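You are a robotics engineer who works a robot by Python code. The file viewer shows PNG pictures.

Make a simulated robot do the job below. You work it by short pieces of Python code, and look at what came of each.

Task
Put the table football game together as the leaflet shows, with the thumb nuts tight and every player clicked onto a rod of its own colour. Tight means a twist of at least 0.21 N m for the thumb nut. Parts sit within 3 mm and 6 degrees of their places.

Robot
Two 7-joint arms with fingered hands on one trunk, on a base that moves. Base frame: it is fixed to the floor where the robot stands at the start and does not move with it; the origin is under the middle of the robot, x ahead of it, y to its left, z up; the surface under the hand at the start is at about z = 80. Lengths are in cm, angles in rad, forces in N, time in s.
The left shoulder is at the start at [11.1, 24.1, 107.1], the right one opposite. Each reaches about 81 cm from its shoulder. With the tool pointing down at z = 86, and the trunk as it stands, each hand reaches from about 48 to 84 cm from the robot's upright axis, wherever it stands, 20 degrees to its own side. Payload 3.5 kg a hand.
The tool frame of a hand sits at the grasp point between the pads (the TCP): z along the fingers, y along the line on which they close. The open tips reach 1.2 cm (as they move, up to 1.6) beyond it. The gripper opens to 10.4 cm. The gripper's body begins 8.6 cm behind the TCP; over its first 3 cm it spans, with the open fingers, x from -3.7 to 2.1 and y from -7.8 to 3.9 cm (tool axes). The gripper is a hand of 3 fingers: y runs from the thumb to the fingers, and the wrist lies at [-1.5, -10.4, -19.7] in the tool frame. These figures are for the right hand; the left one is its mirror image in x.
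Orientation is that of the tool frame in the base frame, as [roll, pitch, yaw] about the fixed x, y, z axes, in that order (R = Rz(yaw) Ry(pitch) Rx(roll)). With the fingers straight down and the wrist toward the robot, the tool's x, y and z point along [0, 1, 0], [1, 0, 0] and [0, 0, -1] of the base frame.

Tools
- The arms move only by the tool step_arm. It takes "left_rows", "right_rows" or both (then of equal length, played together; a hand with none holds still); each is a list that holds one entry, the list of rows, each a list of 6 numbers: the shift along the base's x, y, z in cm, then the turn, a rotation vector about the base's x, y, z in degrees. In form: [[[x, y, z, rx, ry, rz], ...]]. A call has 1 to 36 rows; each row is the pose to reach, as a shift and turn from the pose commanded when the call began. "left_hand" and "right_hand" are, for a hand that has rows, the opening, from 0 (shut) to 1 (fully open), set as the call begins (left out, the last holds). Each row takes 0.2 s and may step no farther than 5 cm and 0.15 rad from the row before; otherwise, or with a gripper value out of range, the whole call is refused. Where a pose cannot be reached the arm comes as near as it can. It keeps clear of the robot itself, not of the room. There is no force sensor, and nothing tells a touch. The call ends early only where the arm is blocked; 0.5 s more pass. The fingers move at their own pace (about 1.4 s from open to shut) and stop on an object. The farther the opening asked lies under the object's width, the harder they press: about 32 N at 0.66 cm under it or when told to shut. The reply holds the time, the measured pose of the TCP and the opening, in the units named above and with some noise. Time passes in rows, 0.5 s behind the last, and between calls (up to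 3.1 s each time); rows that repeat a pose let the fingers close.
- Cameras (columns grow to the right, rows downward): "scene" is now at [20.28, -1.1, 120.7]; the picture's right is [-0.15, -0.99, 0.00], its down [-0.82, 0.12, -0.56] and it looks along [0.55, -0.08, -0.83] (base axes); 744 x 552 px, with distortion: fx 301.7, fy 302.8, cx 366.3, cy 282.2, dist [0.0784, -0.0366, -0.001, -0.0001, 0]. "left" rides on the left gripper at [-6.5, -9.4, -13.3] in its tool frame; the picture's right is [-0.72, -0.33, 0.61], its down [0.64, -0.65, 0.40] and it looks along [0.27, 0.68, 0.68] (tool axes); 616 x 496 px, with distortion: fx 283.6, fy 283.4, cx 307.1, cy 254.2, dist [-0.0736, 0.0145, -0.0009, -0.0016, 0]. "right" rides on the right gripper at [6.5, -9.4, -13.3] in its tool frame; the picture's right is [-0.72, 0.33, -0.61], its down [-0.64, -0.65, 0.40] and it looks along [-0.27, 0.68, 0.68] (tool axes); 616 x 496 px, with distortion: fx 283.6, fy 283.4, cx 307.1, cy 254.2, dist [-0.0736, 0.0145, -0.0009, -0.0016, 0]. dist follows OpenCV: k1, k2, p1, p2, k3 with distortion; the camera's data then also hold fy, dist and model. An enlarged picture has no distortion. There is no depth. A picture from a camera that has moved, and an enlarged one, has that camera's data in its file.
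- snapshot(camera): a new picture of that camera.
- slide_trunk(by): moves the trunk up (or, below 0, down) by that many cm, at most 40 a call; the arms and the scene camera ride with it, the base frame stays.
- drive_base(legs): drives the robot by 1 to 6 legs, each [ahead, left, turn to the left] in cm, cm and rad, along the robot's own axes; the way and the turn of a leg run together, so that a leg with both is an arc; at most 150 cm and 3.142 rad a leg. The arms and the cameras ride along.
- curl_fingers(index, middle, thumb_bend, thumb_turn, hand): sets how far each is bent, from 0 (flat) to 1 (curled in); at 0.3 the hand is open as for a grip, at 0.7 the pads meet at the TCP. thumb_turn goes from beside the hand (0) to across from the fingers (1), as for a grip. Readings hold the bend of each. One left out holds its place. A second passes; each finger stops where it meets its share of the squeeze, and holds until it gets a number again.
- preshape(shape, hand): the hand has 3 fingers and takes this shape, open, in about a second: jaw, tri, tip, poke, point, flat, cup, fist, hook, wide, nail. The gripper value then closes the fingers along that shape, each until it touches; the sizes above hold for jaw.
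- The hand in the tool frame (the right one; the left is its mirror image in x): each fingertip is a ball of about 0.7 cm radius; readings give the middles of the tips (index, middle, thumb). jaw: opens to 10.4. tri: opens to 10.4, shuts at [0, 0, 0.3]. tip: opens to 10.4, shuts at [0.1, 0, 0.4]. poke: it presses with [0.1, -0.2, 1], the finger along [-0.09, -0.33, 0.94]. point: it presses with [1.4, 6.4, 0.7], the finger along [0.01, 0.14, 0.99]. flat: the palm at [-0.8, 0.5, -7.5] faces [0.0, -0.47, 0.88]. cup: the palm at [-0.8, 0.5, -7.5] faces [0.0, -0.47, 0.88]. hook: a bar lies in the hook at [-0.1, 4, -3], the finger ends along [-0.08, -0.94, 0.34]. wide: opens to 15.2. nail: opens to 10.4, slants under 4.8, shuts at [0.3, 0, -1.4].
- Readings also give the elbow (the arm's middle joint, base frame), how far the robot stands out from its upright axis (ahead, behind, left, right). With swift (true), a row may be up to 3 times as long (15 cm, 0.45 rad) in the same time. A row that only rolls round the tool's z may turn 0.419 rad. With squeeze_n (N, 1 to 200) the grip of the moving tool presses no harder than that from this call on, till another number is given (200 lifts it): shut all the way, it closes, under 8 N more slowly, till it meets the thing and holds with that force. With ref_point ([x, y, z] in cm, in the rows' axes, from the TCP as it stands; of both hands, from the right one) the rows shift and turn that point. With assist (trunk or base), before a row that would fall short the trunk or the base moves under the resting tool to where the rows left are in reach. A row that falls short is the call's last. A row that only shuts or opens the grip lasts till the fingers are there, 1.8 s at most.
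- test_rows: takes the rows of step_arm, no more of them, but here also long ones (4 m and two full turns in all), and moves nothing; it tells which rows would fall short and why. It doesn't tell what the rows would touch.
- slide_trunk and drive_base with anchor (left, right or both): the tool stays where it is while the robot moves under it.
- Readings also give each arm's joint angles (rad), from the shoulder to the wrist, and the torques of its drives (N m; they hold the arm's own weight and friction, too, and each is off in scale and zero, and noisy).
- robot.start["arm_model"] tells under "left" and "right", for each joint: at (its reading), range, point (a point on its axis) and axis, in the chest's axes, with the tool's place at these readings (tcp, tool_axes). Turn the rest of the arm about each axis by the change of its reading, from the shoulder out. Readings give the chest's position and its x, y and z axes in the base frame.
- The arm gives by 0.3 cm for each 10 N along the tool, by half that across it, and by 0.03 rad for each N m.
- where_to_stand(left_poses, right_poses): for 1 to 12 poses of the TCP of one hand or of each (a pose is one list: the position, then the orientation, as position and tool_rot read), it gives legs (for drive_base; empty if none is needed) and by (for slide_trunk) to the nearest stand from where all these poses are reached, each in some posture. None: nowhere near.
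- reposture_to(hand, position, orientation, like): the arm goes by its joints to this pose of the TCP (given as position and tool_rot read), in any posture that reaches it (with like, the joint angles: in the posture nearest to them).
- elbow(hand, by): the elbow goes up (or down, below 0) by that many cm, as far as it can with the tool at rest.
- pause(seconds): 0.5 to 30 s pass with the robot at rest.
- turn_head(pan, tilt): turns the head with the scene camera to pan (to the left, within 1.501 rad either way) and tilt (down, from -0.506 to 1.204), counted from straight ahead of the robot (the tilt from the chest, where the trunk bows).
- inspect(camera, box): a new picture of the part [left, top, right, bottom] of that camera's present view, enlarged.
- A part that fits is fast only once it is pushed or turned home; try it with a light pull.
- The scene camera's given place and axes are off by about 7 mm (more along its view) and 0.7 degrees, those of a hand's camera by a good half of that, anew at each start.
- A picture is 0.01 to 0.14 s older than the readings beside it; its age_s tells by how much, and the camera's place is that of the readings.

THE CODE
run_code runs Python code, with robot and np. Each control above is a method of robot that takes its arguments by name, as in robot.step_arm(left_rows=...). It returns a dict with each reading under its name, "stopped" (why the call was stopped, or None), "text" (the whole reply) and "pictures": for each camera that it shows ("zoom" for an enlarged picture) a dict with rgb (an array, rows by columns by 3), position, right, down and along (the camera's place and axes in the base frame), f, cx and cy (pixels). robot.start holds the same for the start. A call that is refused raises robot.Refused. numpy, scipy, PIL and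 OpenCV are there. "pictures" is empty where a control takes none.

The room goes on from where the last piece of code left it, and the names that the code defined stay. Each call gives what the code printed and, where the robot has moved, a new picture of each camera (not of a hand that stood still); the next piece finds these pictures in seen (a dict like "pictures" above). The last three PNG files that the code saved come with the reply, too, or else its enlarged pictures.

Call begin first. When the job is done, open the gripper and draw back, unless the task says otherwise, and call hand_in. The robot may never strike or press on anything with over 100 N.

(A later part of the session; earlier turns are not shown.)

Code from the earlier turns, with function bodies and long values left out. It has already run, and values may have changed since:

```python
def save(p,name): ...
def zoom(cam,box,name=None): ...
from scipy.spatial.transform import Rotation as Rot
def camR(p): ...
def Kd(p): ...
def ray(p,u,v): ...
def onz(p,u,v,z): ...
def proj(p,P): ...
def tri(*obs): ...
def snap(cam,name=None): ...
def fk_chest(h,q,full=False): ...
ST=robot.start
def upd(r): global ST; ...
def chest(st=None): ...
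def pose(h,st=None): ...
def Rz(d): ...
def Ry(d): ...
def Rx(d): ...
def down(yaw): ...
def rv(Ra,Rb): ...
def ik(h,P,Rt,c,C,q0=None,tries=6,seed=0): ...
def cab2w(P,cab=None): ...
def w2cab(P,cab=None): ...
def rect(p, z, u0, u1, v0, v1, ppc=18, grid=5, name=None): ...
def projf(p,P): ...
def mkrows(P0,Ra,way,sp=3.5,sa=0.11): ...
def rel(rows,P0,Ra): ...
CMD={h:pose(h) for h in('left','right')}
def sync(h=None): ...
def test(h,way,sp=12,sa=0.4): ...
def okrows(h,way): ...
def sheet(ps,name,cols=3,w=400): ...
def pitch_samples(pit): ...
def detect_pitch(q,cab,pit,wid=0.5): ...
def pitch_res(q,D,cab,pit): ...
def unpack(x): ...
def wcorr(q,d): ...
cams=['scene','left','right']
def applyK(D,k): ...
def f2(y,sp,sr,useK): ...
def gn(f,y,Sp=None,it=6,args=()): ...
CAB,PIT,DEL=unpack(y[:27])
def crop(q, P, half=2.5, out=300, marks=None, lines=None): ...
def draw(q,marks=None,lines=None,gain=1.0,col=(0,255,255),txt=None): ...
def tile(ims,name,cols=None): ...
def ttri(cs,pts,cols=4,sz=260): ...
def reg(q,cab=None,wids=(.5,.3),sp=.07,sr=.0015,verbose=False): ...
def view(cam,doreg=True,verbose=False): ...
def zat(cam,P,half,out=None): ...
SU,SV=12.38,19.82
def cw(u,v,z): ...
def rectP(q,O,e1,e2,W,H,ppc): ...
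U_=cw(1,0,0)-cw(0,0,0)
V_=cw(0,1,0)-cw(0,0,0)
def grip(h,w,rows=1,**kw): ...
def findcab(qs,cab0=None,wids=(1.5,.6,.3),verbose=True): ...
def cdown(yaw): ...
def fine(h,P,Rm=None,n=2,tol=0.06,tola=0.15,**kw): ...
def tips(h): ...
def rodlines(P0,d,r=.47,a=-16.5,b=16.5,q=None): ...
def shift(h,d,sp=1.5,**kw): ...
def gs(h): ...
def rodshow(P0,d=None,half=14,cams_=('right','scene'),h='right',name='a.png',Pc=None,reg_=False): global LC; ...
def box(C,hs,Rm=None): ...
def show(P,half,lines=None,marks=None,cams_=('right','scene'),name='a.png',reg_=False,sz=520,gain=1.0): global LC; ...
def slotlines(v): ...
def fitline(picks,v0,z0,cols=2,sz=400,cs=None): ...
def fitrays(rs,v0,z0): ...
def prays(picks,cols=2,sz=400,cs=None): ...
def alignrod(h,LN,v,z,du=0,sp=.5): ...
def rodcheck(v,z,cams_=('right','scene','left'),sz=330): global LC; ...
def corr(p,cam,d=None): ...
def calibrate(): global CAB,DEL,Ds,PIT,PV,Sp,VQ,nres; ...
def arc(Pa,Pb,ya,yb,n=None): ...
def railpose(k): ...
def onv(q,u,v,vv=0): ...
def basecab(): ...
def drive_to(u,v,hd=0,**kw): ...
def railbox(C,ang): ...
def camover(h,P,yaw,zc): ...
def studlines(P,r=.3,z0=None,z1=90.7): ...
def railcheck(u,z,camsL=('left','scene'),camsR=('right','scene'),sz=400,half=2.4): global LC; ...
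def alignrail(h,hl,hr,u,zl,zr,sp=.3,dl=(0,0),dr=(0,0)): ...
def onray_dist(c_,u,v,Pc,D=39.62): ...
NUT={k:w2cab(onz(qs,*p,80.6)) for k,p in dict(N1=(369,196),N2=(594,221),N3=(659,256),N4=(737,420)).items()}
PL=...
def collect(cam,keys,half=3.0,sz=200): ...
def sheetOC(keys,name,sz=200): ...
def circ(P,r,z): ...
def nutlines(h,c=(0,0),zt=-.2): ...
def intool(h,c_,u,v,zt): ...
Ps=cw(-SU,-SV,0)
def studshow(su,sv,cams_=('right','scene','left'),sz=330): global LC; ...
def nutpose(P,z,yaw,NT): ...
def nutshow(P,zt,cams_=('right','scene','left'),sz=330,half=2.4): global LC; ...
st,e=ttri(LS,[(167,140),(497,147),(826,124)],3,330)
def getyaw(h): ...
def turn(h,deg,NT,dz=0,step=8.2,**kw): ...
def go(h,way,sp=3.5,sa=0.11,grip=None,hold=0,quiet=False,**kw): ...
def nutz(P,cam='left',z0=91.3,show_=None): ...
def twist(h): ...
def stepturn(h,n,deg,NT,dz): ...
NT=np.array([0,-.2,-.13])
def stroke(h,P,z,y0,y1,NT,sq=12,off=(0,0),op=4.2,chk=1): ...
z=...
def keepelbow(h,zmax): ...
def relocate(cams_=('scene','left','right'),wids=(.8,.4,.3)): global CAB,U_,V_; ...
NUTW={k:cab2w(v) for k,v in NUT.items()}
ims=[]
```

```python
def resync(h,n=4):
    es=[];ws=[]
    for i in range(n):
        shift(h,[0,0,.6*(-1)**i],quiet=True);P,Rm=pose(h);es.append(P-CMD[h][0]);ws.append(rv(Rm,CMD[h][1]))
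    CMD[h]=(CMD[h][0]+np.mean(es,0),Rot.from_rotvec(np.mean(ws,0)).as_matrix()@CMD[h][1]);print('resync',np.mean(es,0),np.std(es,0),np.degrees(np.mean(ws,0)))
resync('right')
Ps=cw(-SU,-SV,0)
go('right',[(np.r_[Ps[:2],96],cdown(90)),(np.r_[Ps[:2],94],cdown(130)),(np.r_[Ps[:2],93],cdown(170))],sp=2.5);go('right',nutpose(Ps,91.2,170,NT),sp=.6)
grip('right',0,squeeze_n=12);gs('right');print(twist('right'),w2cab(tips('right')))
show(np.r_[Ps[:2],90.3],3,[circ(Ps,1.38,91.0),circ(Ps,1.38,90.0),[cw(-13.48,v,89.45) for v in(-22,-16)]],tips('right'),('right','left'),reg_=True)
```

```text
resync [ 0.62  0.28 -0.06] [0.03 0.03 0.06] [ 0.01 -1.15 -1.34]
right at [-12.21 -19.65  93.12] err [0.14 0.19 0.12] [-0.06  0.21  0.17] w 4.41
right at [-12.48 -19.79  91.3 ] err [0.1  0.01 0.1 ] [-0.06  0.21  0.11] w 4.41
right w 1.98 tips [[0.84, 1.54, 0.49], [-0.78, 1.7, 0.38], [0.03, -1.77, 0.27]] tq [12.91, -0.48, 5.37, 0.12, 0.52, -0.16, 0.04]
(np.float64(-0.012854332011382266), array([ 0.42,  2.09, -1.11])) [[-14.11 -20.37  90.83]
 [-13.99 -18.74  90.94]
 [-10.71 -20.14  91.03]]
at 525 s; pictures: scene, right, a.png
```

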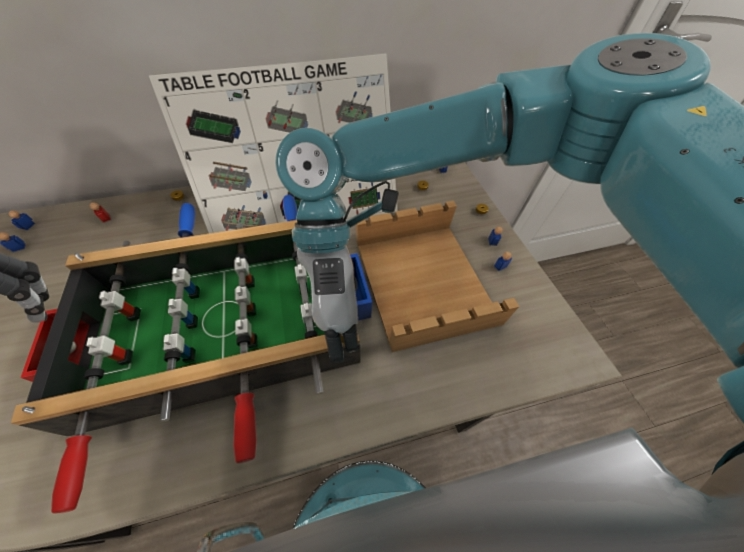

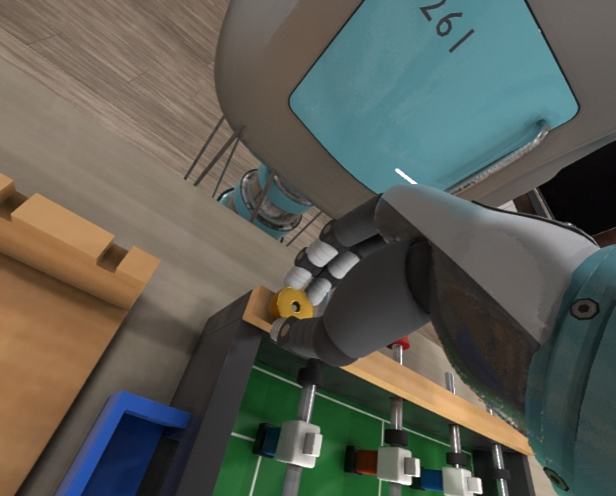

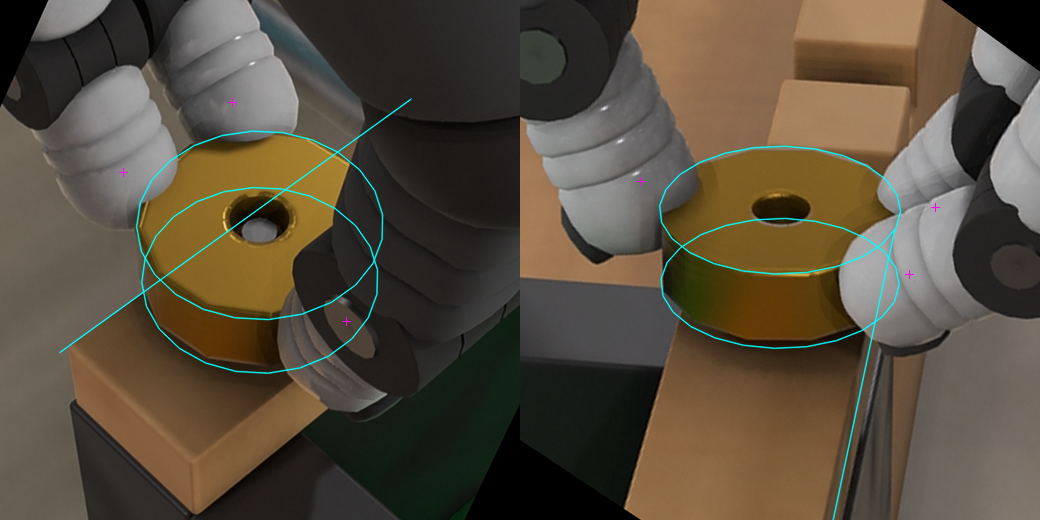

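```python
def stepturn(h,n,deg,NT,dz,Tmax=9,Fmax=10):
    for i in range(n):
        turn(h,deg,NT,dz=dz,quiet=True,step=7.6);T,F=twist(h);ft=np.array(ST[h+'_fingertips']);P,Rm=pose(h)
        print('%5.0f T %.2f F'%(getyaw(h),T),F,'dP',P-CMD[h][0],'dyaw %.1f'%np.degrees(rv(Rm,CMD[h][1]))[2],ft[:,0],ft[:,1],ft[:,2])
        if T>Tmax or np.linalg.norm(F)>Fmax: return True
grip('right',3.8);go('right',nutpose(Ps,91.08,170,NT),sp=.6,quiet=True);grip('right',0,squeeze_n=16);print(twist('right'))
stepturn('right',11,-15,NT,-.003,Tmax=.35)
tile(nutshow(Ps,91.0,cams_=('right','left')),'a.png')
```

```text
(np.float64(0.05178103581152938), array([-0.24,  3.21, -1.65]))
  155 T 0.14 F [-3.08  3.25 -1.45] dP [ 0.14 -0.03  0.07] dyaw 0.0 [ 0.9  -0.83  0.17] [ 1.57  1.64 -1.74] [0.42 0.41 0.34]
  140 T 0.10 F [-4.26  5.   -2.27] dP [ 0.1  -0.07  0.09] dyaw 0.0 [ 0.9  -0.83 -0.02] [ 1.57  1.64 -1.74] [0.42 0.41 0.31]
  125 T 0.06 F [-4.57  4.57 -2.02] dP [ 0.1  -0.1   0.09] dyaw 0.1 [ 0.9  -0.83 -0.02] [ 1.57  1.64 -1.74] [0.42 0.41 0.31]
  110 T 0.17 F [-4.04  5.9  -2.76] dP [-0.03 -0.25  0.08] dyaw -0.1 [ 0.82 -0.84  0.04] [ 1.38  1.57 -1.89] [0.39 0.3  0.31]
   95 T 0.12 F [-3.5   5.49 -2.58] dP [-0.09 -0.22  0.03] dyaw -0.1 [ 0.92 -0.84 -0.1 ] [ 1.41  1.57 -1.87] [0.29 0.3  0.31]
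   80 T 0.14 F [-0.37  6.5  -3.35] dP [-0.06 -0.16 -0.01] dyaw -0.0 [ 0.84 -0.84 -0.1 ] [ 1.39  1.57 -1.87] [0.42 0.3  0.31]
   65 T 0.14 F [-1.57  6.01 -3.  ] dP [-0.04  0.04 -0.01] dyaw 0.4 [ 0.84 -0.84  0.01] [ 1.39  1.57 -1.89] [0.42 0.3  0.33]
   50 T 0.09 F [-0.81  6.14 -3.12] dP [-0.05  0.05 -0.01] dyaw 0.0 [ 0.84 -0.84  0.01] [ 1.39  1.57 -1.89] [0.42 0.3  0.33]
   35 T 0.09 F [ 0.    6.25 -3.24] dP [-0.08  0.07  0.01] dyaw 0.2 [ 0.84 -0.84 -0.14] [ 1.39  1.57 -1.93] [0.42 0.3  0.33]
   20 T 0.16 F [ 1.    5.06 -2.7 ] dP [-0.13  0.13 -0.02] dyaw 0.4 [ 0.84 -0.84 -0.14] [ 1.39  1.57 -1.93] [0.42 0.3  0.33]
    5 T 0.16 F [-0.    6.09 -3.16] dP [-0.16 -0.09  0.01] dyaw 0.5 [ 0.84 -0.89 -0.14] [ 1.39  1.5  -1.93] [0.42 0.41 0.33]
at 537 s; pictures: scene, right, a.png
```

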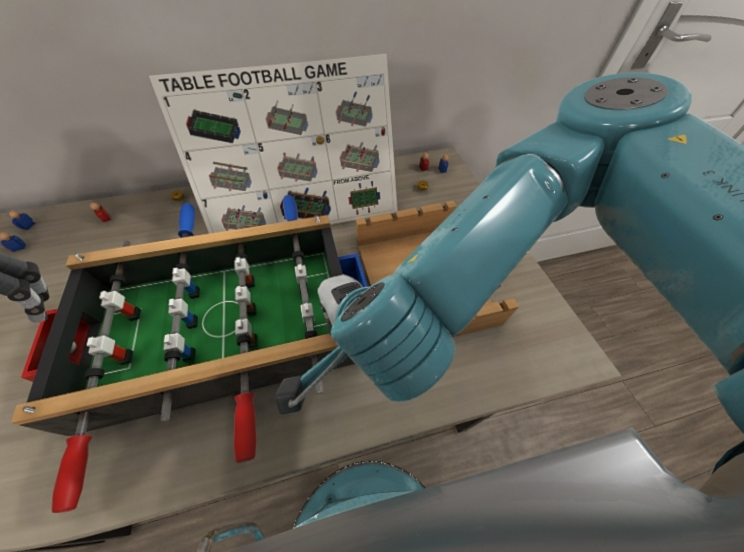

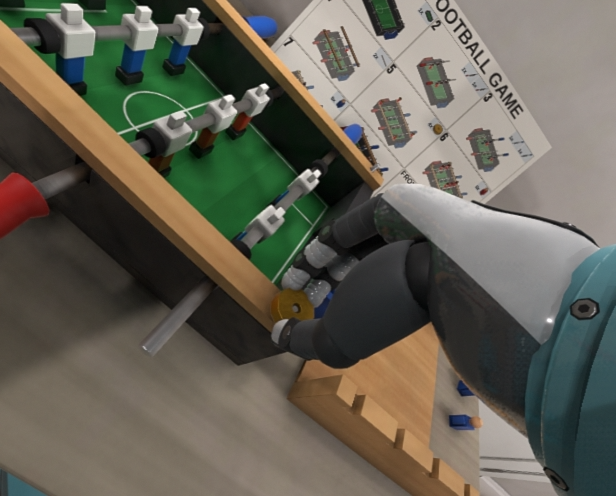

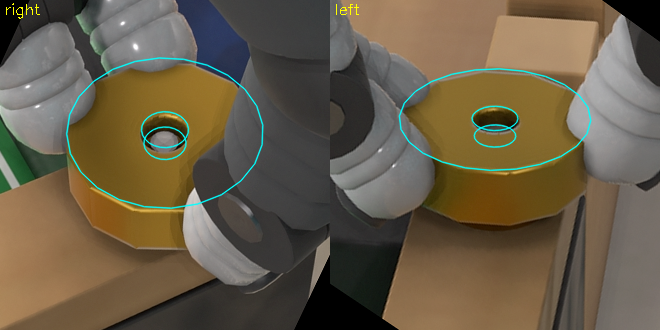

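```python
NT=np.array([0,-.12,-.13])
def regrip(h,P,z,y0,y1,NT,sq=16,op=4.2,lift=.25):
    grip(h,op);mid=(y0+y1)/2
    yc=getyaw(h);yc=mid+((yc-mid+180)%360-180)
    n=max(1,int(np.ceil(abs(y0-yc)/8.2)))
    go(h,[nutpose(P,z+(lift if i<n else 0),yc+(y0-yc)*i/n,NT) for i in range(0,n+1)]+[nutpose(P,z,y0,NT)],sa=.149,quiet=True)
    grip(h,0,squeeze_n=sq);T,F=twist(h);print('regrip w %.2f T %.2f F'%(ST[h+'_gripper_width'],T),F,'z %.2f'%pose(h)[0][2])
for k in range(2):
    regrip('right',Ps,91.03,170,5,NT)
    if stepturn('right',11,-15,NT,-.003,Tmax=.33):break
tile(nutshow(Ps,90.9,cams_=('right','left')),'a.png')
```

```text
regrip w 1.88 T 0.03 F [ 1.58  0.96 -0.62] z 91.09
  155 T 0.13 F [-0.15  0.5  -0.25] dP [ 0.06  0.15 -0.02] dyaw 0.5 [ 0.86 -0.9  -0.19] [ 1.49  1.46 -1.94] [0.49 0.38 0.26]
  140 T 0.22 F [-1.88  2.6  -1.21] dP [0.02 0.15 0.03] dyaw 0.2 [ 0.86 -0.9  -0.19] [ 1.49  1.46 -1.94] [0.49 0.38 0.26]
  125 T 0.28 F [-3.31  2.39 -0.99] dP [0.03 0.14 0.04] dyaw 0.1 [ 0.86 -0.9  -0.1 ] [ 1.49  1.46 -2.04] [0.49 0.38 0.19]
  110 T 0.33 F [-6.    2.38 -0.78] dP [-0.16 -0.03  0.15] dyaw 0.3 [ 0.88 -0.9   0.02] [ 1.29  1.46 -1.91] [0.37 0.38 0.2 ]
at 548 s; pictures: scene, right, a.png
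```

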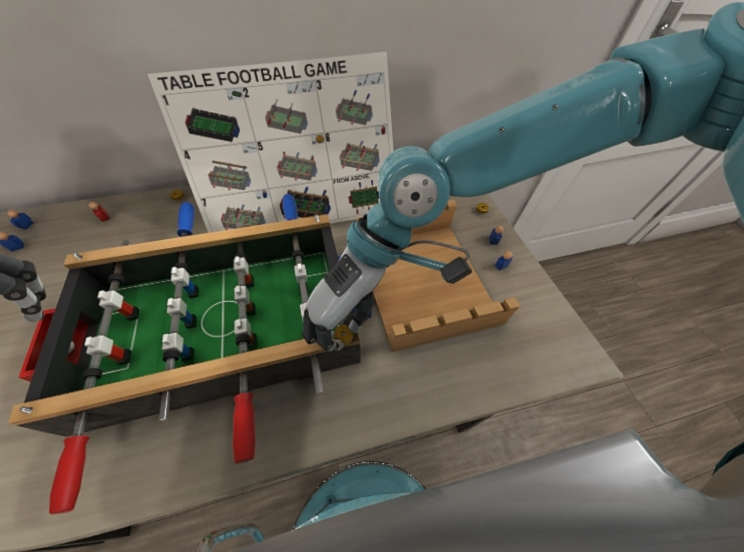

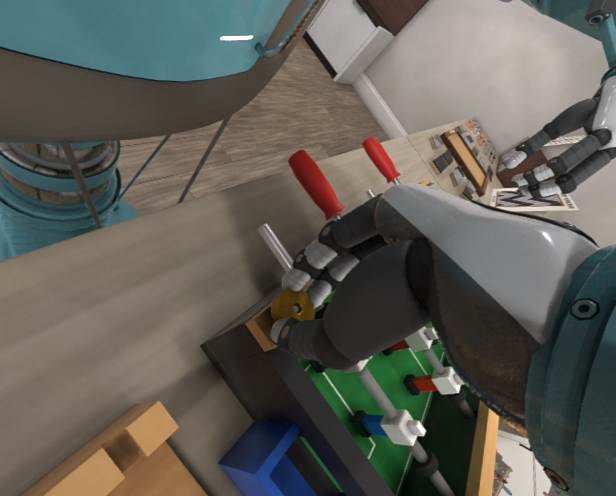

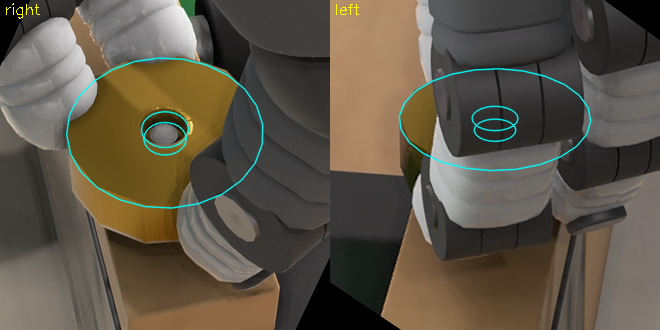

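```python
def nutang(h,P,zt,ret=False):
    # top-down view of the nut from the hand camera, for its 12-gon phase
    view(h,False);z_=zat(h,np.r_[P[:2],zt],2.4);Pc=w2cab(P)
    return rect(z_,zt,Pc[0]-1.9,Pc[0]+1.9,Pc[1]-1.9,Pc[1]+1.9,ppc=60,grid=0)
regrip('right',Ps,91.0,130,0,NT,sq=26)
ims=[nutang('right',Ps,90.92)]
for i in range(7):
    b=stepturn('right',1,-10,NT,0,Tmax=.58,Fmax=13);ims.append(nutang('right',Ps,90.92))
    if b:break
tile(ims,'a.png',4)
```

```text
regrip w 1.69 T 0.06 F [ 1.81  3.3  -1.85] z 91.03
  120 T 0.25 F [-2.43  3.47 -1.62] dP [ 0.07 -0.1   0.02] dyaw 0.2 [ 0.93 -0.87 -0.44] [ 1.45  1.52 -1.74] [0.42 0.32 0.18]
  110 T 0.31 F [-0.24  4.71 -2.43] dP [ 0.19 -0.03  0.08] dyaw 0.1 [ 0.93 -1.03 -0.46] [ 1.45  1.38 -1.7 ] [0.42 0.2  0.19]
  100 T 0.37 F [-0.05  4.52 -2.34] dP [ 0.24 -0.01  0.01] dyaw 0.7 [ 0.89 -0.95 -0.35] [ 1.62  1.28 -1.83] [0.41 0.36 0.32]
   90 T 0.48 F [ 2.17  5.78 -3.16] dP [ 0.22 -0.04  0.  ] dyaw 0.4 [ 0.92 -0.95 -0.35] [ 1.5   1.28 -1.83] [0.44 0.36 0.32]
   80 T 0.51 F [ 1.91  5.51 -3.  ] dP [0.12 0.   0.11] dyaw 0.4 [ 1.02 -0.93 -0.35] [ 1.5   1.17 -1.83] [0.44 0.32 0.32]
   70 T 0.45 F [ 0.84  6.32 -3.34] dP [ 0.06 -0.04  0.16] dyaw 0.5 [ 0.84 -0.91  0.79] [ 1.42  1.31 -1.8 ] [0.46 0.34 0.32]
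   60 T 0.42 F [-2.3   6.75 -3.33] dP [-0.17 -0.04  0.18] dyaw 0.6 [ 0.93 -0.96  0.38] [ 1.46  1.46 -1.78] [0.38 0.37 0.27]
at 558 s; pictures: scene, right, a.png
```

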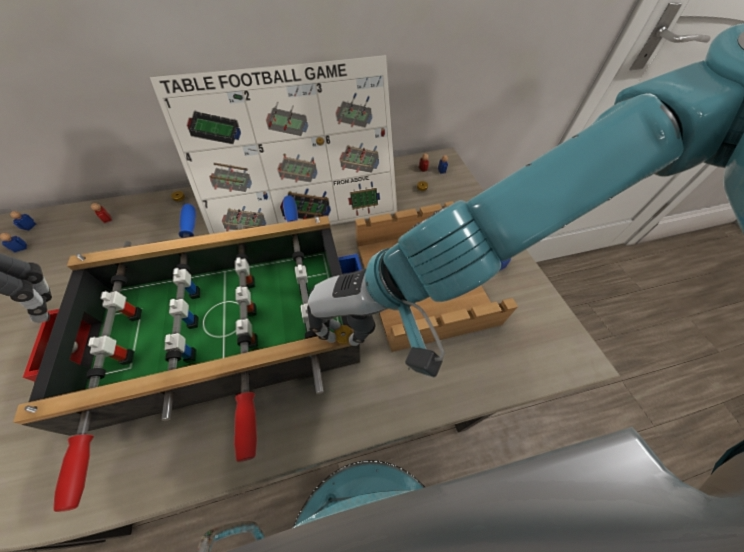

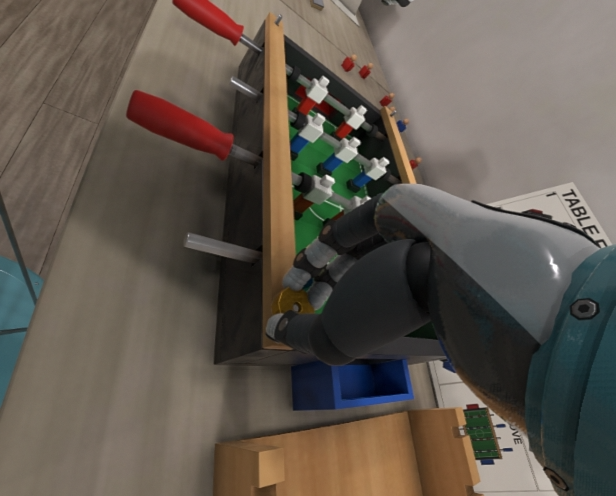

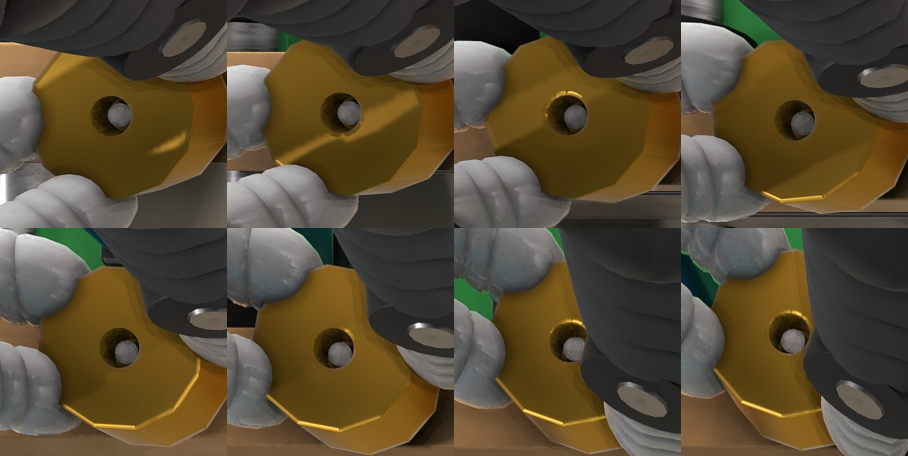

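```python
grip('right',4.4);shift('right',[0,0,2.5],sp=1,quiet=True);shift('right',[0,0,6],sp=3,quiet=True)
Pn=NUTW['N3'].copy();Rn=cdown(20)
way=[(cw(0,-40,99),cdown(40)),(np.r_[Pn[:2],96],Rn),(np.r_[Pn[:2],86],Rn)]
if okrows('right',way+[(np.r_[Pn[:2],81.2],Rn)]):
    go('right',way,sp=3)
    show(np.r_[Pn[:2],81],3,[circ(Pn,1.38,81.42),circ(Pn,.32,81.42)],tips('right'))
```

```text
right at [ 16.01 -58.53  86.13] err [0.24 0.17 0.13] [ 0.33 -0.11  0.1 ] w 4.42
at 566 s; pictures: scene, right, a.png
```

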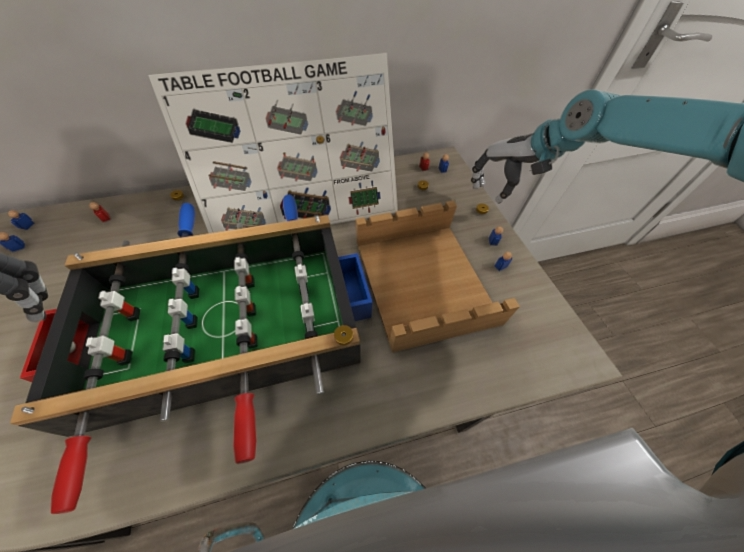

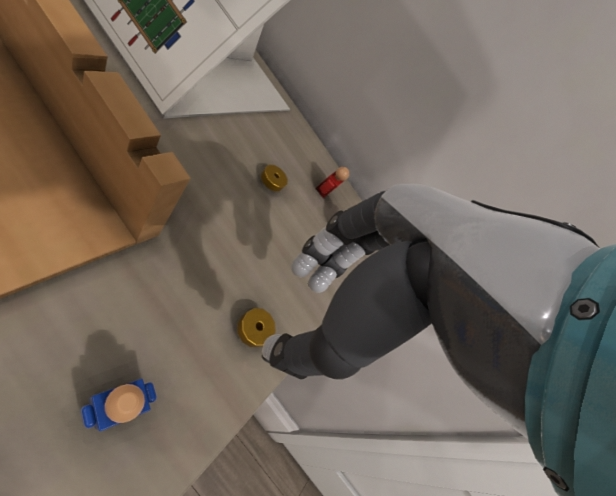

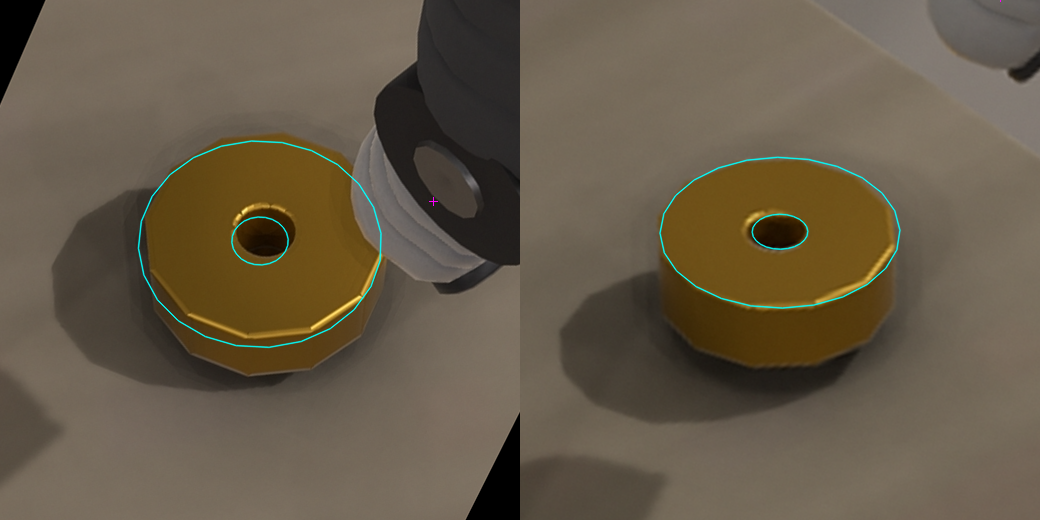

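```python
def picknut(h,Pn,Rn,z=81.2):
    go(h,(np.r_[Pn[:2],z],Rn),sp=1.0,quiet=True);grip(h,0,squeeze_n=12);gs(h)
    shift(h,[0,0,3.0],sp=.8,quiet=True);gs(h)
picknut('right',Pn-0.05*V_,Rn)
shift('right',[0,0,12],sp=3)
Ps=cw(SU,-SV,0)
go('right',(np.r_[Ps[:2],97],cdown(20)))
for yws in([50,80,100,110,120,130],[0,-30,-50,-60,-70,-80,-90]):
    t=test('right',[(np.r_[Ps[:2],91.5],cdown(20))]+[(np.r_[Ps[:2],91.5],cdown(y_)) for y_ in yws],sa=.9);print(yws,t[:230])
w=(cw(2,8,102),cdown(-55))
if okrows('left',w):go('left',w)
relocate();Ps=cw(SU,-SV,0)
go('right',(np.r_[Ps[:2],96],cdown(95)))
ims=studshow(1,-1);LS=LC
go('right',nutpose(Ps,92.4,95,NT),sp=1.2,hold=1)
tile(ims+nutshow(Ps,92.55),'a.png',3)
```

```text
right w 2.06 tips [[0.79, 1.61, 0.34], [-0.91, 1.49, 0.42], [0.01, -1.97, 0.34]] tq [13.14, 1.58, 4.65, -0.69, 0.23, 0.45, 0.08]
right w 1.9 tips [[0.9, 1.65, 0.38], [-0.92, 1.42, 0.34], [-0.01, -1.84, 0.29]] tq [13.43, 0.88, 5.09, -0.74, 0.23, 0.39, 0.09]
right at [ 15.62 -58.62  96.34] err [-0.14  0.06  0.14] [ 0.22 -0.04 -0.02] w 1.9
right at [ 12.48 -19.66  97.18] err [0.07 0.18 0.18] [ 0.22 -0.04 -0.02] w 1.86
[50, 80, 100, 110, 120, 130] right hand would fall short: row 6, 7 (row 6: the arm is stretched; short by 0.1 cm and 0.157 rad; the last pose is in reach with the trunk moved by -10.0 cm; with assist the robot looks for a place from which the rows are in reac
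[0, -30, -50, -60, -70, -80, -90] right hand would fall short: row 8 (row 8: joint 2 at its end (1 is at the shoulder); short by 0.2 cm and 0.105 rad; the last pose is in reach with the trunk moved by -5.0 cm; with assist the robot looks for a place from which the
left at [  2.15   8.07 101.9 ] err [ 0.13  0.1  -0.1 ] [-0.02 -0.1  -0.13] w 3.73
cab 46.89 -6.90 9.71 n=474 rms 0.040
right at [ 12.37 -19.76  96.11] err [-0.02  0.06  0.11] [0.17 0.16 0.05] w 1.86
reg right 156 0.016 [-0.02  0.1   0.02] [0.05 0.02 0.04]
reg scene 137 0.045 [ 0.02  0.04 -0.04] [0.   0.02 0.01]
reg left 242 0.023 [ 0.03 -0.03 -0.  ] [0.03 0.01 0.06]
right at [ 12.39 -19.61  92.49] err [0.   0.09 0.09] [ 0.02  0.3  -0.18] w 1.87
at 579 s; pictures: scene, right, left, a.png
```

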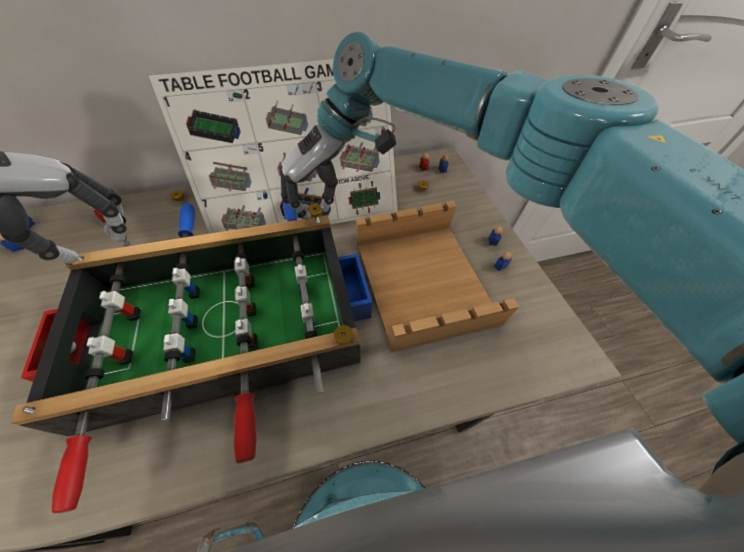

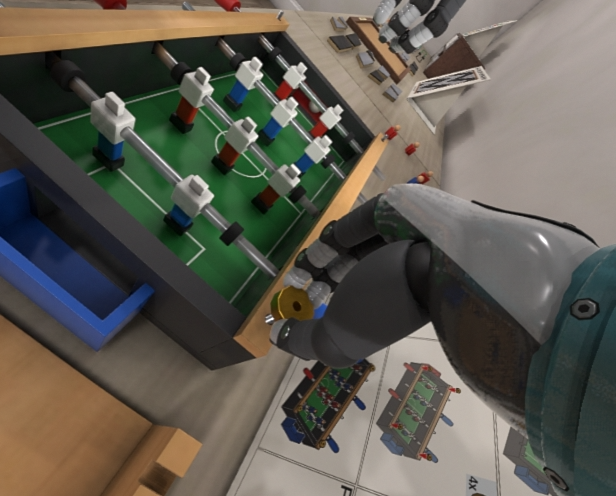

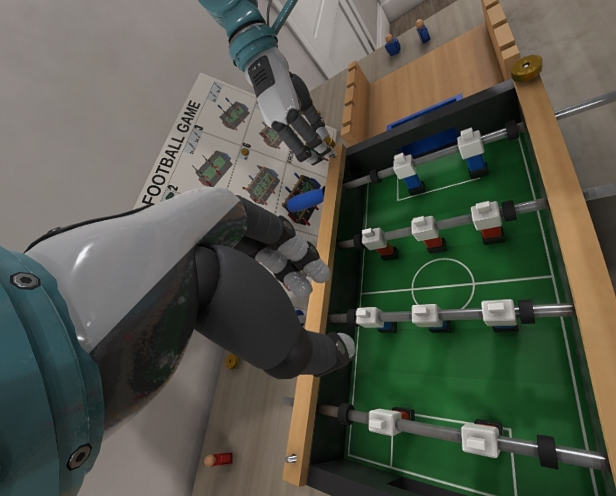

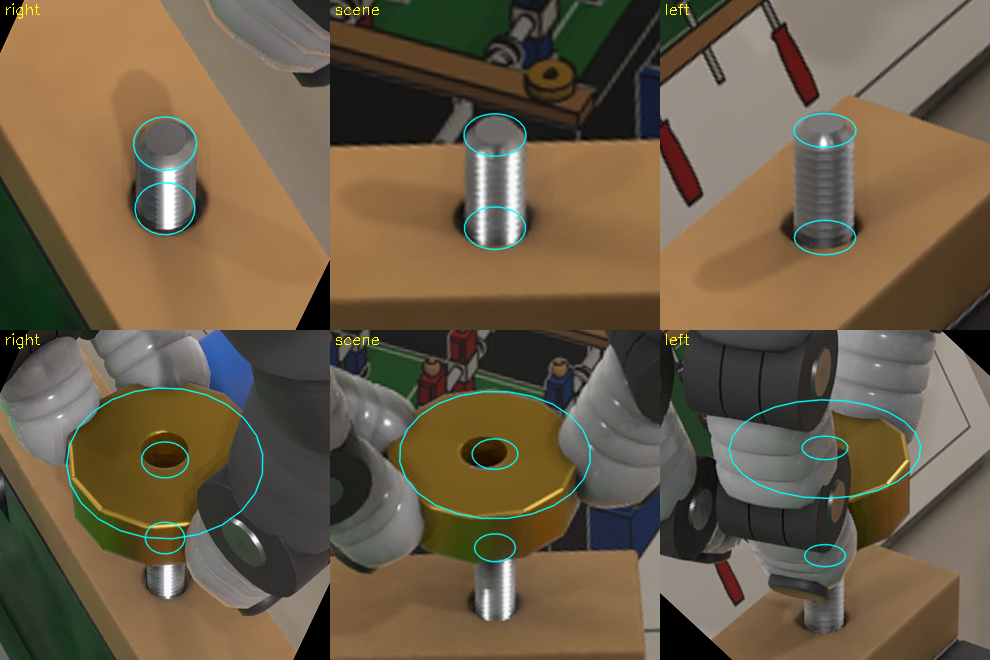

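```python
nh,e=ttri(LC,[(165,120),(483,122)],3,330);print('nut',nh,e,intool('right',LC[0],165,120,-.13))
st=np.array([SU,-SV,90.75]);d=st-nh
shift('right',d[0]*U_+d[1]*V_+[0,0,92.3-nh[2]],sp=.2,hold=1,quiet=True)
ims=nutshow(Ps,92.3,cams_=('right','scene'))
shift('right',[0,0,-.55],sp=.1,hold=1);print(twist('right'))
ims+=nutshow(Ps,91.75,cams_=('right','scene'))
tile(ims,'a.png',4)
```

```text
nut [ 12.48 -19.65  92.51] [0.01, 0.01] [-0.04 -0.12 -0.13]
right at [ 12.41 -19.94  91.61] err [ 0.15 -0.05 -0.03] [ 0.04  0.19 -0.18] w 1.87
(np.float64(0.0335156778347837), array([ 1.06,  0.6 , -0.39]))
at 582 s; pictures: scene, right, a.png
```

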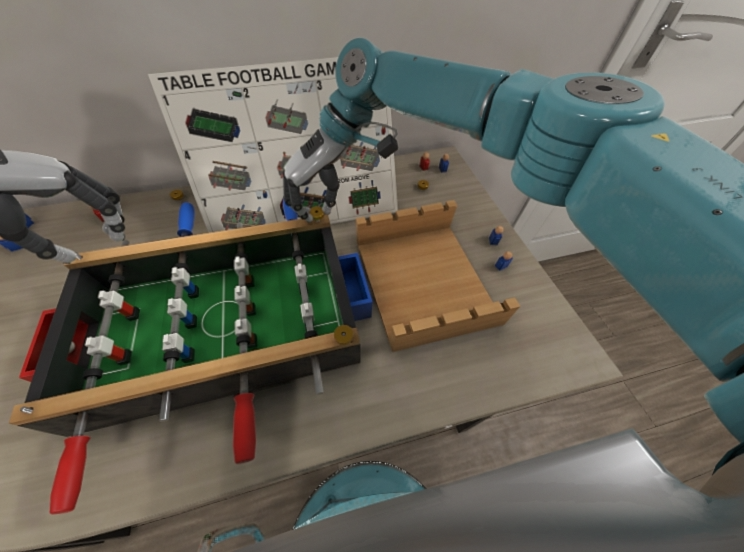

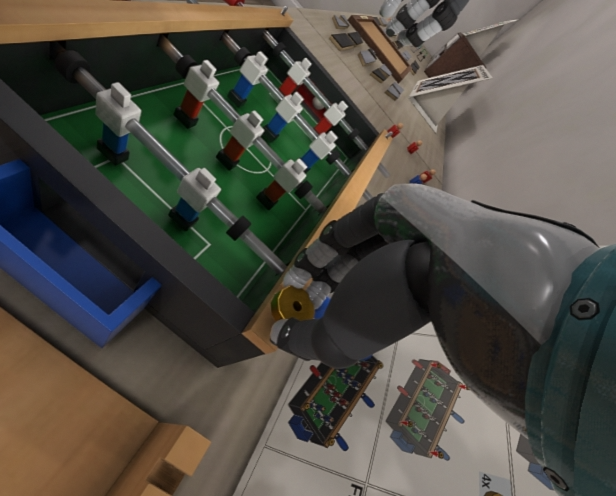

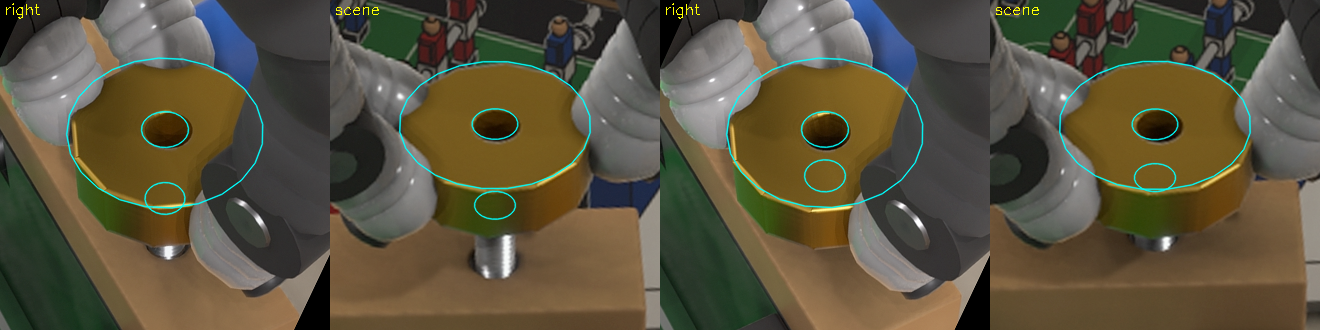

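```python
def axis_off(h,P,NT): 
    C=CMD[h][0]+CMD[h][1]@np.array(NT);d=C-P;return np.array([d@U_,d@V_]),C[2]
print(axis_off('right',Ps,NT))
if not stepturn('right',5,-20,NT,-.09,Tmax=.35): stepturn('right',3,-20,NT,-.01,Tmax=.35)
tile(nutshow(Ps,91.35,cams_=('right','left','scene')),'a.png')
```

```text
(array([-0.1 , -0.17]), np.float64(91.77299070237362))
   75 T -0.01 F [ 2.02  0.84 -0.59] dP [ 0.06 -0.01  0.13] dyaw -0.1 [ 0.93 -0.92 -0.01] [ 1.5   1.42 -1.9 ] [0.41 0.34 0.22]
   55 T 0.11 F [-0.79  2.19 -1.07] dP [0.19 0.01 0.13] dyaw 0.0 [ 0.93 -0.92 -0.01] [ 1.5   1.42 -1.9 ] [0.41 0.34 0.22]
   35 T 0.02 F [-0.84  2.89 -1.44] dP [ 0.18 -0.06  0.1 ] dyaw 0.2 [ 0.93 -0.92 -0.01] [ 1.5   1.42 -1.9 ] [0.41 0.34 0.22]
   15 T 0.08 F [ 1.01  2.39 -1.32] dP [0.04 0.06 0.22] dyaw -0.1 [ 0.75 -0.82 -0.01] [ 1.54  1.45 -1.9 ] [0.33 0.42 0.22]
   -5 T 0.12 F [ 0.99  1.63 -0.92] dP [0.01 0.05 0.27] dyaw 0.1 [ 0.75 -0.82  0.06] [ 1.54  1.45 -1.99] [0.33 0.42 0.33]
  -25 T 0.12 F [ 1.08  1.26 -0.73] dP [ 0.06 -0.11  0.23] dyaw -0.1 [ 0.9  -0.89  0.06] [ 1.53  1.38 -1.99] [0.38 0.45 0.33]
  -45 T 0.11 F [ 1.83  2.65 -1.51] dP [ 0.06 -0.11  0.22] dyaw 0.2 [ 0.9  -0.9   0.06] [ 1.53  1.27 -1.99] [0.38 0.41 0.33]
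  -65 T 0.05 F [ 1.23  1.62 -0.93] dP [-0.07  0.03  0.22] dyaw 0.1 [ 0.9  -0.9   0.07] [ 1.53  1.27 -2.04] [0.38 0.41 0.29]
at 590 s; pictures: scene, right, a.png
```

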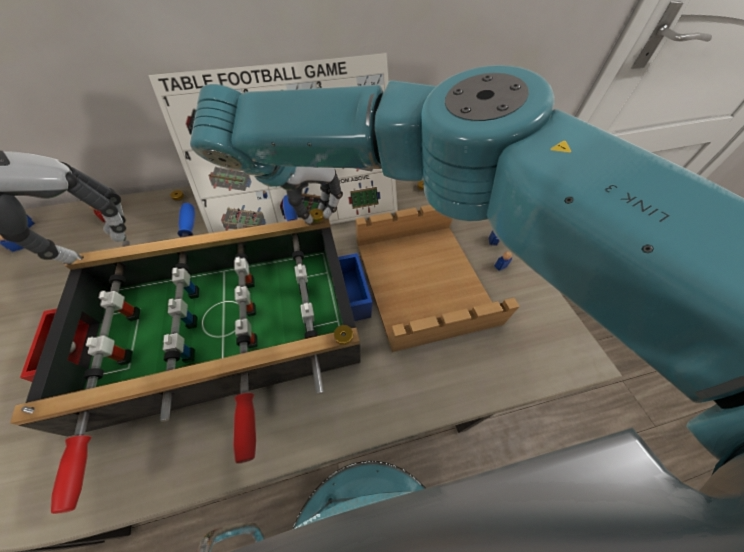

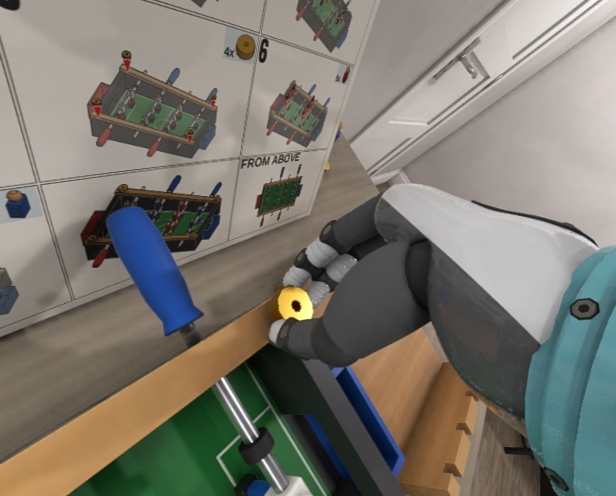

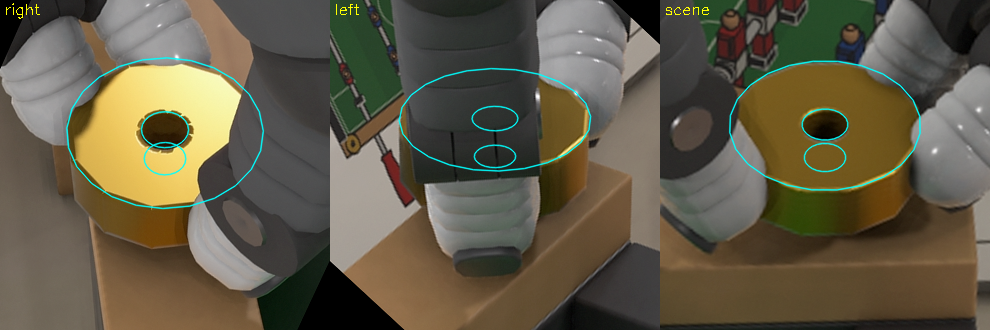

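```python
def rundown(h,P,znut,y0,y1,NT,n,off,zb,Tmax=.3,chk=5,sq=14):
    Pa=P+off[0]*U_+off[1]*V_
    for k in range(n):
        grip(h,4.2);mid=(y0+y1)/2;z=max(znut,91.1)-zb
        yc=getyaw(h);yc=mid+((yc-mid+180)%360-180);m=max(1,int(np.ceil(abs(y0-yc)/8.2)))
        go(h,[nutpose(Pa,z+(.25 if i<m else 0),yc+(y0-yc)*i/m,NT) for i in range(0,m+1)]+[nutpose(Pa,z,y0,NT)],sa=.149,quiet=True)
        grip(h,0,squeeze_n=sq);w=ST[h+'_gripper_width'];T0,F0=twist(h);Ts=[];Fs=[];zs=[pose(h)[0][2]];j6=[];stop=False
        for i in range(chk):
            turn(h,(y1-y0)/chk,NT,dz=-abs(y1-y0)/3600/chk*(znut>91.1),quiet=True,step=7.6);T,F=twist(h);Ts.append(T);Fs.append(np.linalg.norm(F));zs.append(pose(h)[0][2]);j6.append(ST[h+'_joint angles'][5]);znut-=abs(y1-y0)/3600/chk
            if abs(T)>Tmax or Fs[-1]>11: stop=True;break
        print('w %.2f T0 %.2f T'%(w,T0),np.array(Ts),'F',np.round(Fs,0),'z %.2f'%np.mean(zs),'j6 %.2f..%.2f'%(min(j6),max(j6)),'znut %.2f'%znut)
        if stop:break
    return znut,stop
z,stop=rundown('right',Ps,91.34,105,-60,NT,7,(-.08,-.12),.12)
tile(nutshow(Ps,z,cams_=('right','left','scene')),'a.png')
CAB2=findcab([corr(snap(c_),c_) for c_ in ('scene','left')],wids=(.5,.3))
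```

```text
w 2.03 T0 0.03 T [0.05 0.08 0.12 0.09 0.09] F [4. 5. 4. 5. 4.] z 91.31 j6 -1.80..-0.78 znut 91.29
w 1.98 T0 0.01 T [0.08 0.04 0.12 0.14 0.12] F [3. 4. 3. 3. 4.] z 91.29 j6 -1.78..-0.79 znut 91.25
w 2.14 T0 -0.00 T [0.01 0.09 0.11 0.02 0.11] F [2. 3. 3. 4. 3.] z 91.25 j6 -1.79..-0.80 znut 91.20
w 1.91 T0 0.01 T [0.13 0.1  0.11 0.1  0.12] F [5. 5. 6. 5. 6.] z 91.10 j6 -1.77..-0.75 znut 91.16
w 2.07 T0 0.02 T [ 0.12  0.14  0.02 -0.01  0.06] F [2. 2. 2. 4. 4.] z 91.11 j6 -1.77..-0.76 znut 91.11
w 2.12 T0 0.03 T [0.14 0.14 0.08 0.08 0.13] F [6. 7. 6. 8. 6.] z 90.99 j6 -1.77..-0.75 znut 91.06
w 1.98 T0 0.02 T [0.13 0.04 0.12 0.09 0.09] F [4. 7. 7. 7. 7.] z 91.03 j6 -1.77..-0.77 znut 91.02
cab 46.95 -6.94 9.71 n=388 rms 0.051
at 694 s; pictures: scene, right, a.png
```

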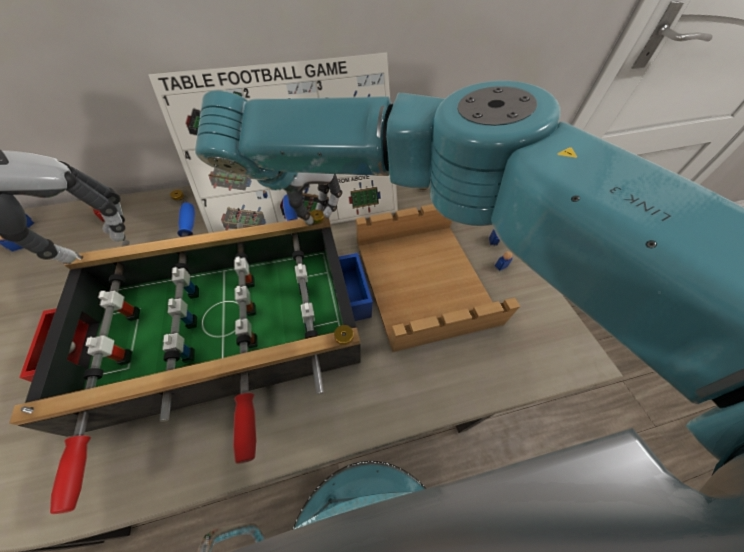

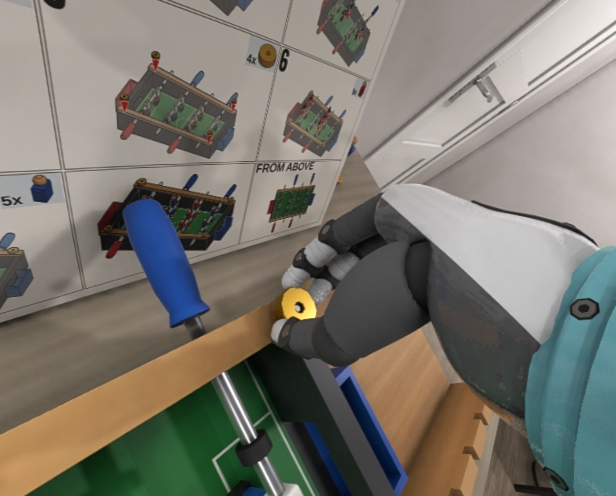

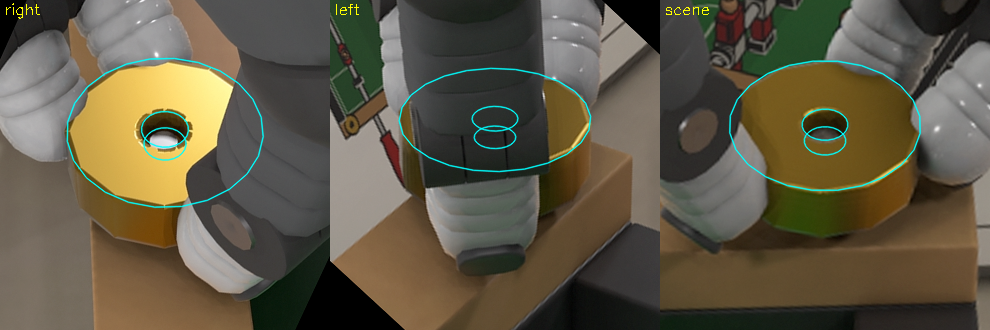

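```python
z,stop=rundown('right',Ps,z,105,-60,NT,3,(-.08,-.12),.06,Tmax=.27,chk=11)
print(stop,getyaw('right'))
tile(nutshow(Ps,z,cams_=('right','scene')),'a.png')
```

```text
w 2.08 T0 0.03 T [-0.01 -0.02  0.15  0.1   0.13  0.03  0.12  0.14  0.01  0.09  0.11] F [3. 4. 2. 2. 3. 3. 6. 5. 4. 6. 6.] z 91.06 j6 -1.76..-0.74 znut 90.97
w 2.13 T0 0.06 T [0.1  0.14 0.13 0.17 0.19 0.2  0.17 0.22 0.27] F [4. 4. 4. 6. 7. 6. 6. 7. 7.] z 91.15 j6 -1.51..-0.72 znut 90.94
True -30.000000000000025
at 726 s; pictures: scene, right, a.png
```

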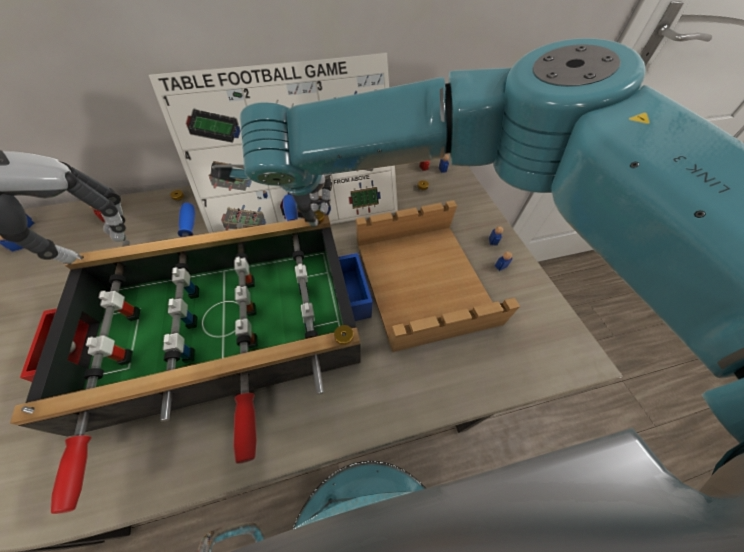

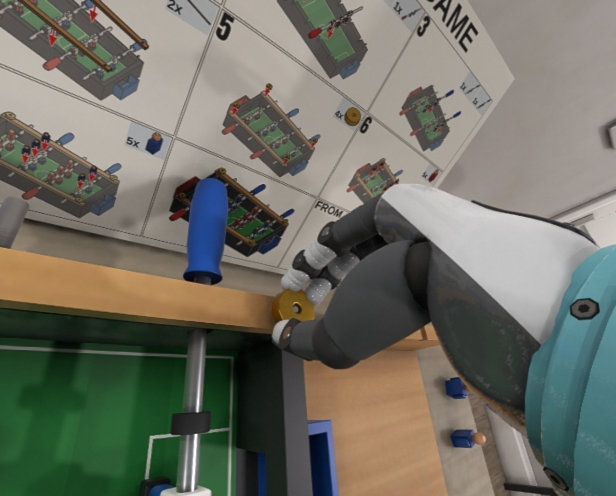

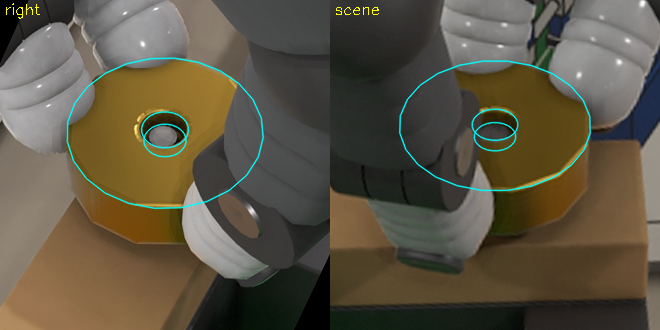

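```python
def tighten(h,P,off,y0,zc,n=10,sq=26,Tgoal=.48):
    Pa=P+off[0]*U_+off[1]*V_
    regrip(h,Pa,zc,y0,y0-120,NT,sq=sq);ims=[nutang(h,P,90.92)];hit=0
    for i in range(n):
        b=stepturn(h,1,-10,NT,0,Tmax=Tgoal,Fmax=13);ims.append(nutang(h,P,90.92))
        if b:hit+=1
        if hit>=2 or np.linalg.norm(twist(h)[1])>13 or abs(ST[h+'_fingertips'][2][0])>.7:break
    tile(ims,'a.png',min(6,len(ims)))
tighten('right',Ps,(-.08,-.12),80,90.95)
```

```text
regrip w 1.73 T 0.04 F [ 0.15  3.67 -1.92] z 90.92
   70 T 0.22 F [-2.86  5.05 -2.4 ] dP [-0.18 -0.11 -0.06] dyaw 0.3 [ 0.98 -0.73 -0.17] [ 1.41  1.66 -1.69] [0.38 0.41 0.33]
   60 T 0.17 F [-3.08  5.2  -2.46] dP [-0.09  0.08  0.05] dyaw 0.4 [ 1.02 -0.73 -0.41] [ 1.21  1.66 -1.73] [0.3  0.41 0.22]
   50 T 0.20 F [-1.78  5.39 -2.66] dP [-0.23 -0.01 -0.03] dyaw 0.7 [ 1.04 -0.91 -0.28] [ 1.35  1.54 -1.76] [0.3  0.42 0.18]
   40 T 0.41 F [-3.21  5.83 -2.78] dP [-0.24  0.05 -0.02] dyaw 0.5 [ 1.04 -0.91 -0.12] [ 1.35  1.54 -1.73] [0.3  0.42 0.27]
   30 T 0.45 F [-2.74  6.26 -3.04] dP [-0.2   0.09 -0.03] dyaw 0.7 [ 1.04 -0.91 -0.12] [ 1.35  1.54 -1.73] [0.3  0.42 0.27]
   20 T 0.43 F [-2.7   5.91 -2.86] dP [-0.2   0.23  0.05] dyaw 0.9 [ 0.86 -0.91 -0.02] [ 1.21  1.54 -1.79] [0.27 0.42 0.37]
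   10 T 0.48 F [-4.21  5.07 -2.31] dP [-0.19  0.26  0.06] dyaw 0.8 [ 0.86 -0.91 -0.02] [ 1.21  1.54 -1.79] [0.27 0.42 0.37]
    0 T 0.50 F [-4.35  5.98 -2.77] dP [-0.19  0.17  0.06] dyaw 1.1 [ 0.86 -0.92 -0.03] [ 1.21  1.66 -1.81] [0.27 0.39 0.27]
  -10 T 0.47 F [-5.15  4.54 -1.97] dP [-0.15  0.21  0.05] dyaw 1.0 [ 0.86 -0.92 -0.03] [ 1.21  1.66 -1.81] [0.27 0.39 0.27]
  -20 T 0.12 F [-5.79 -2.48  1.72] dP [ 0.56 -0.08 -0.03] dyaw 0.1 [ 0.67 -0.92  1.42] [0.96 0.84 0.51] [ 0.18  0.15 -0.43]
at 741 s; pictures: scene, right, a.png
```

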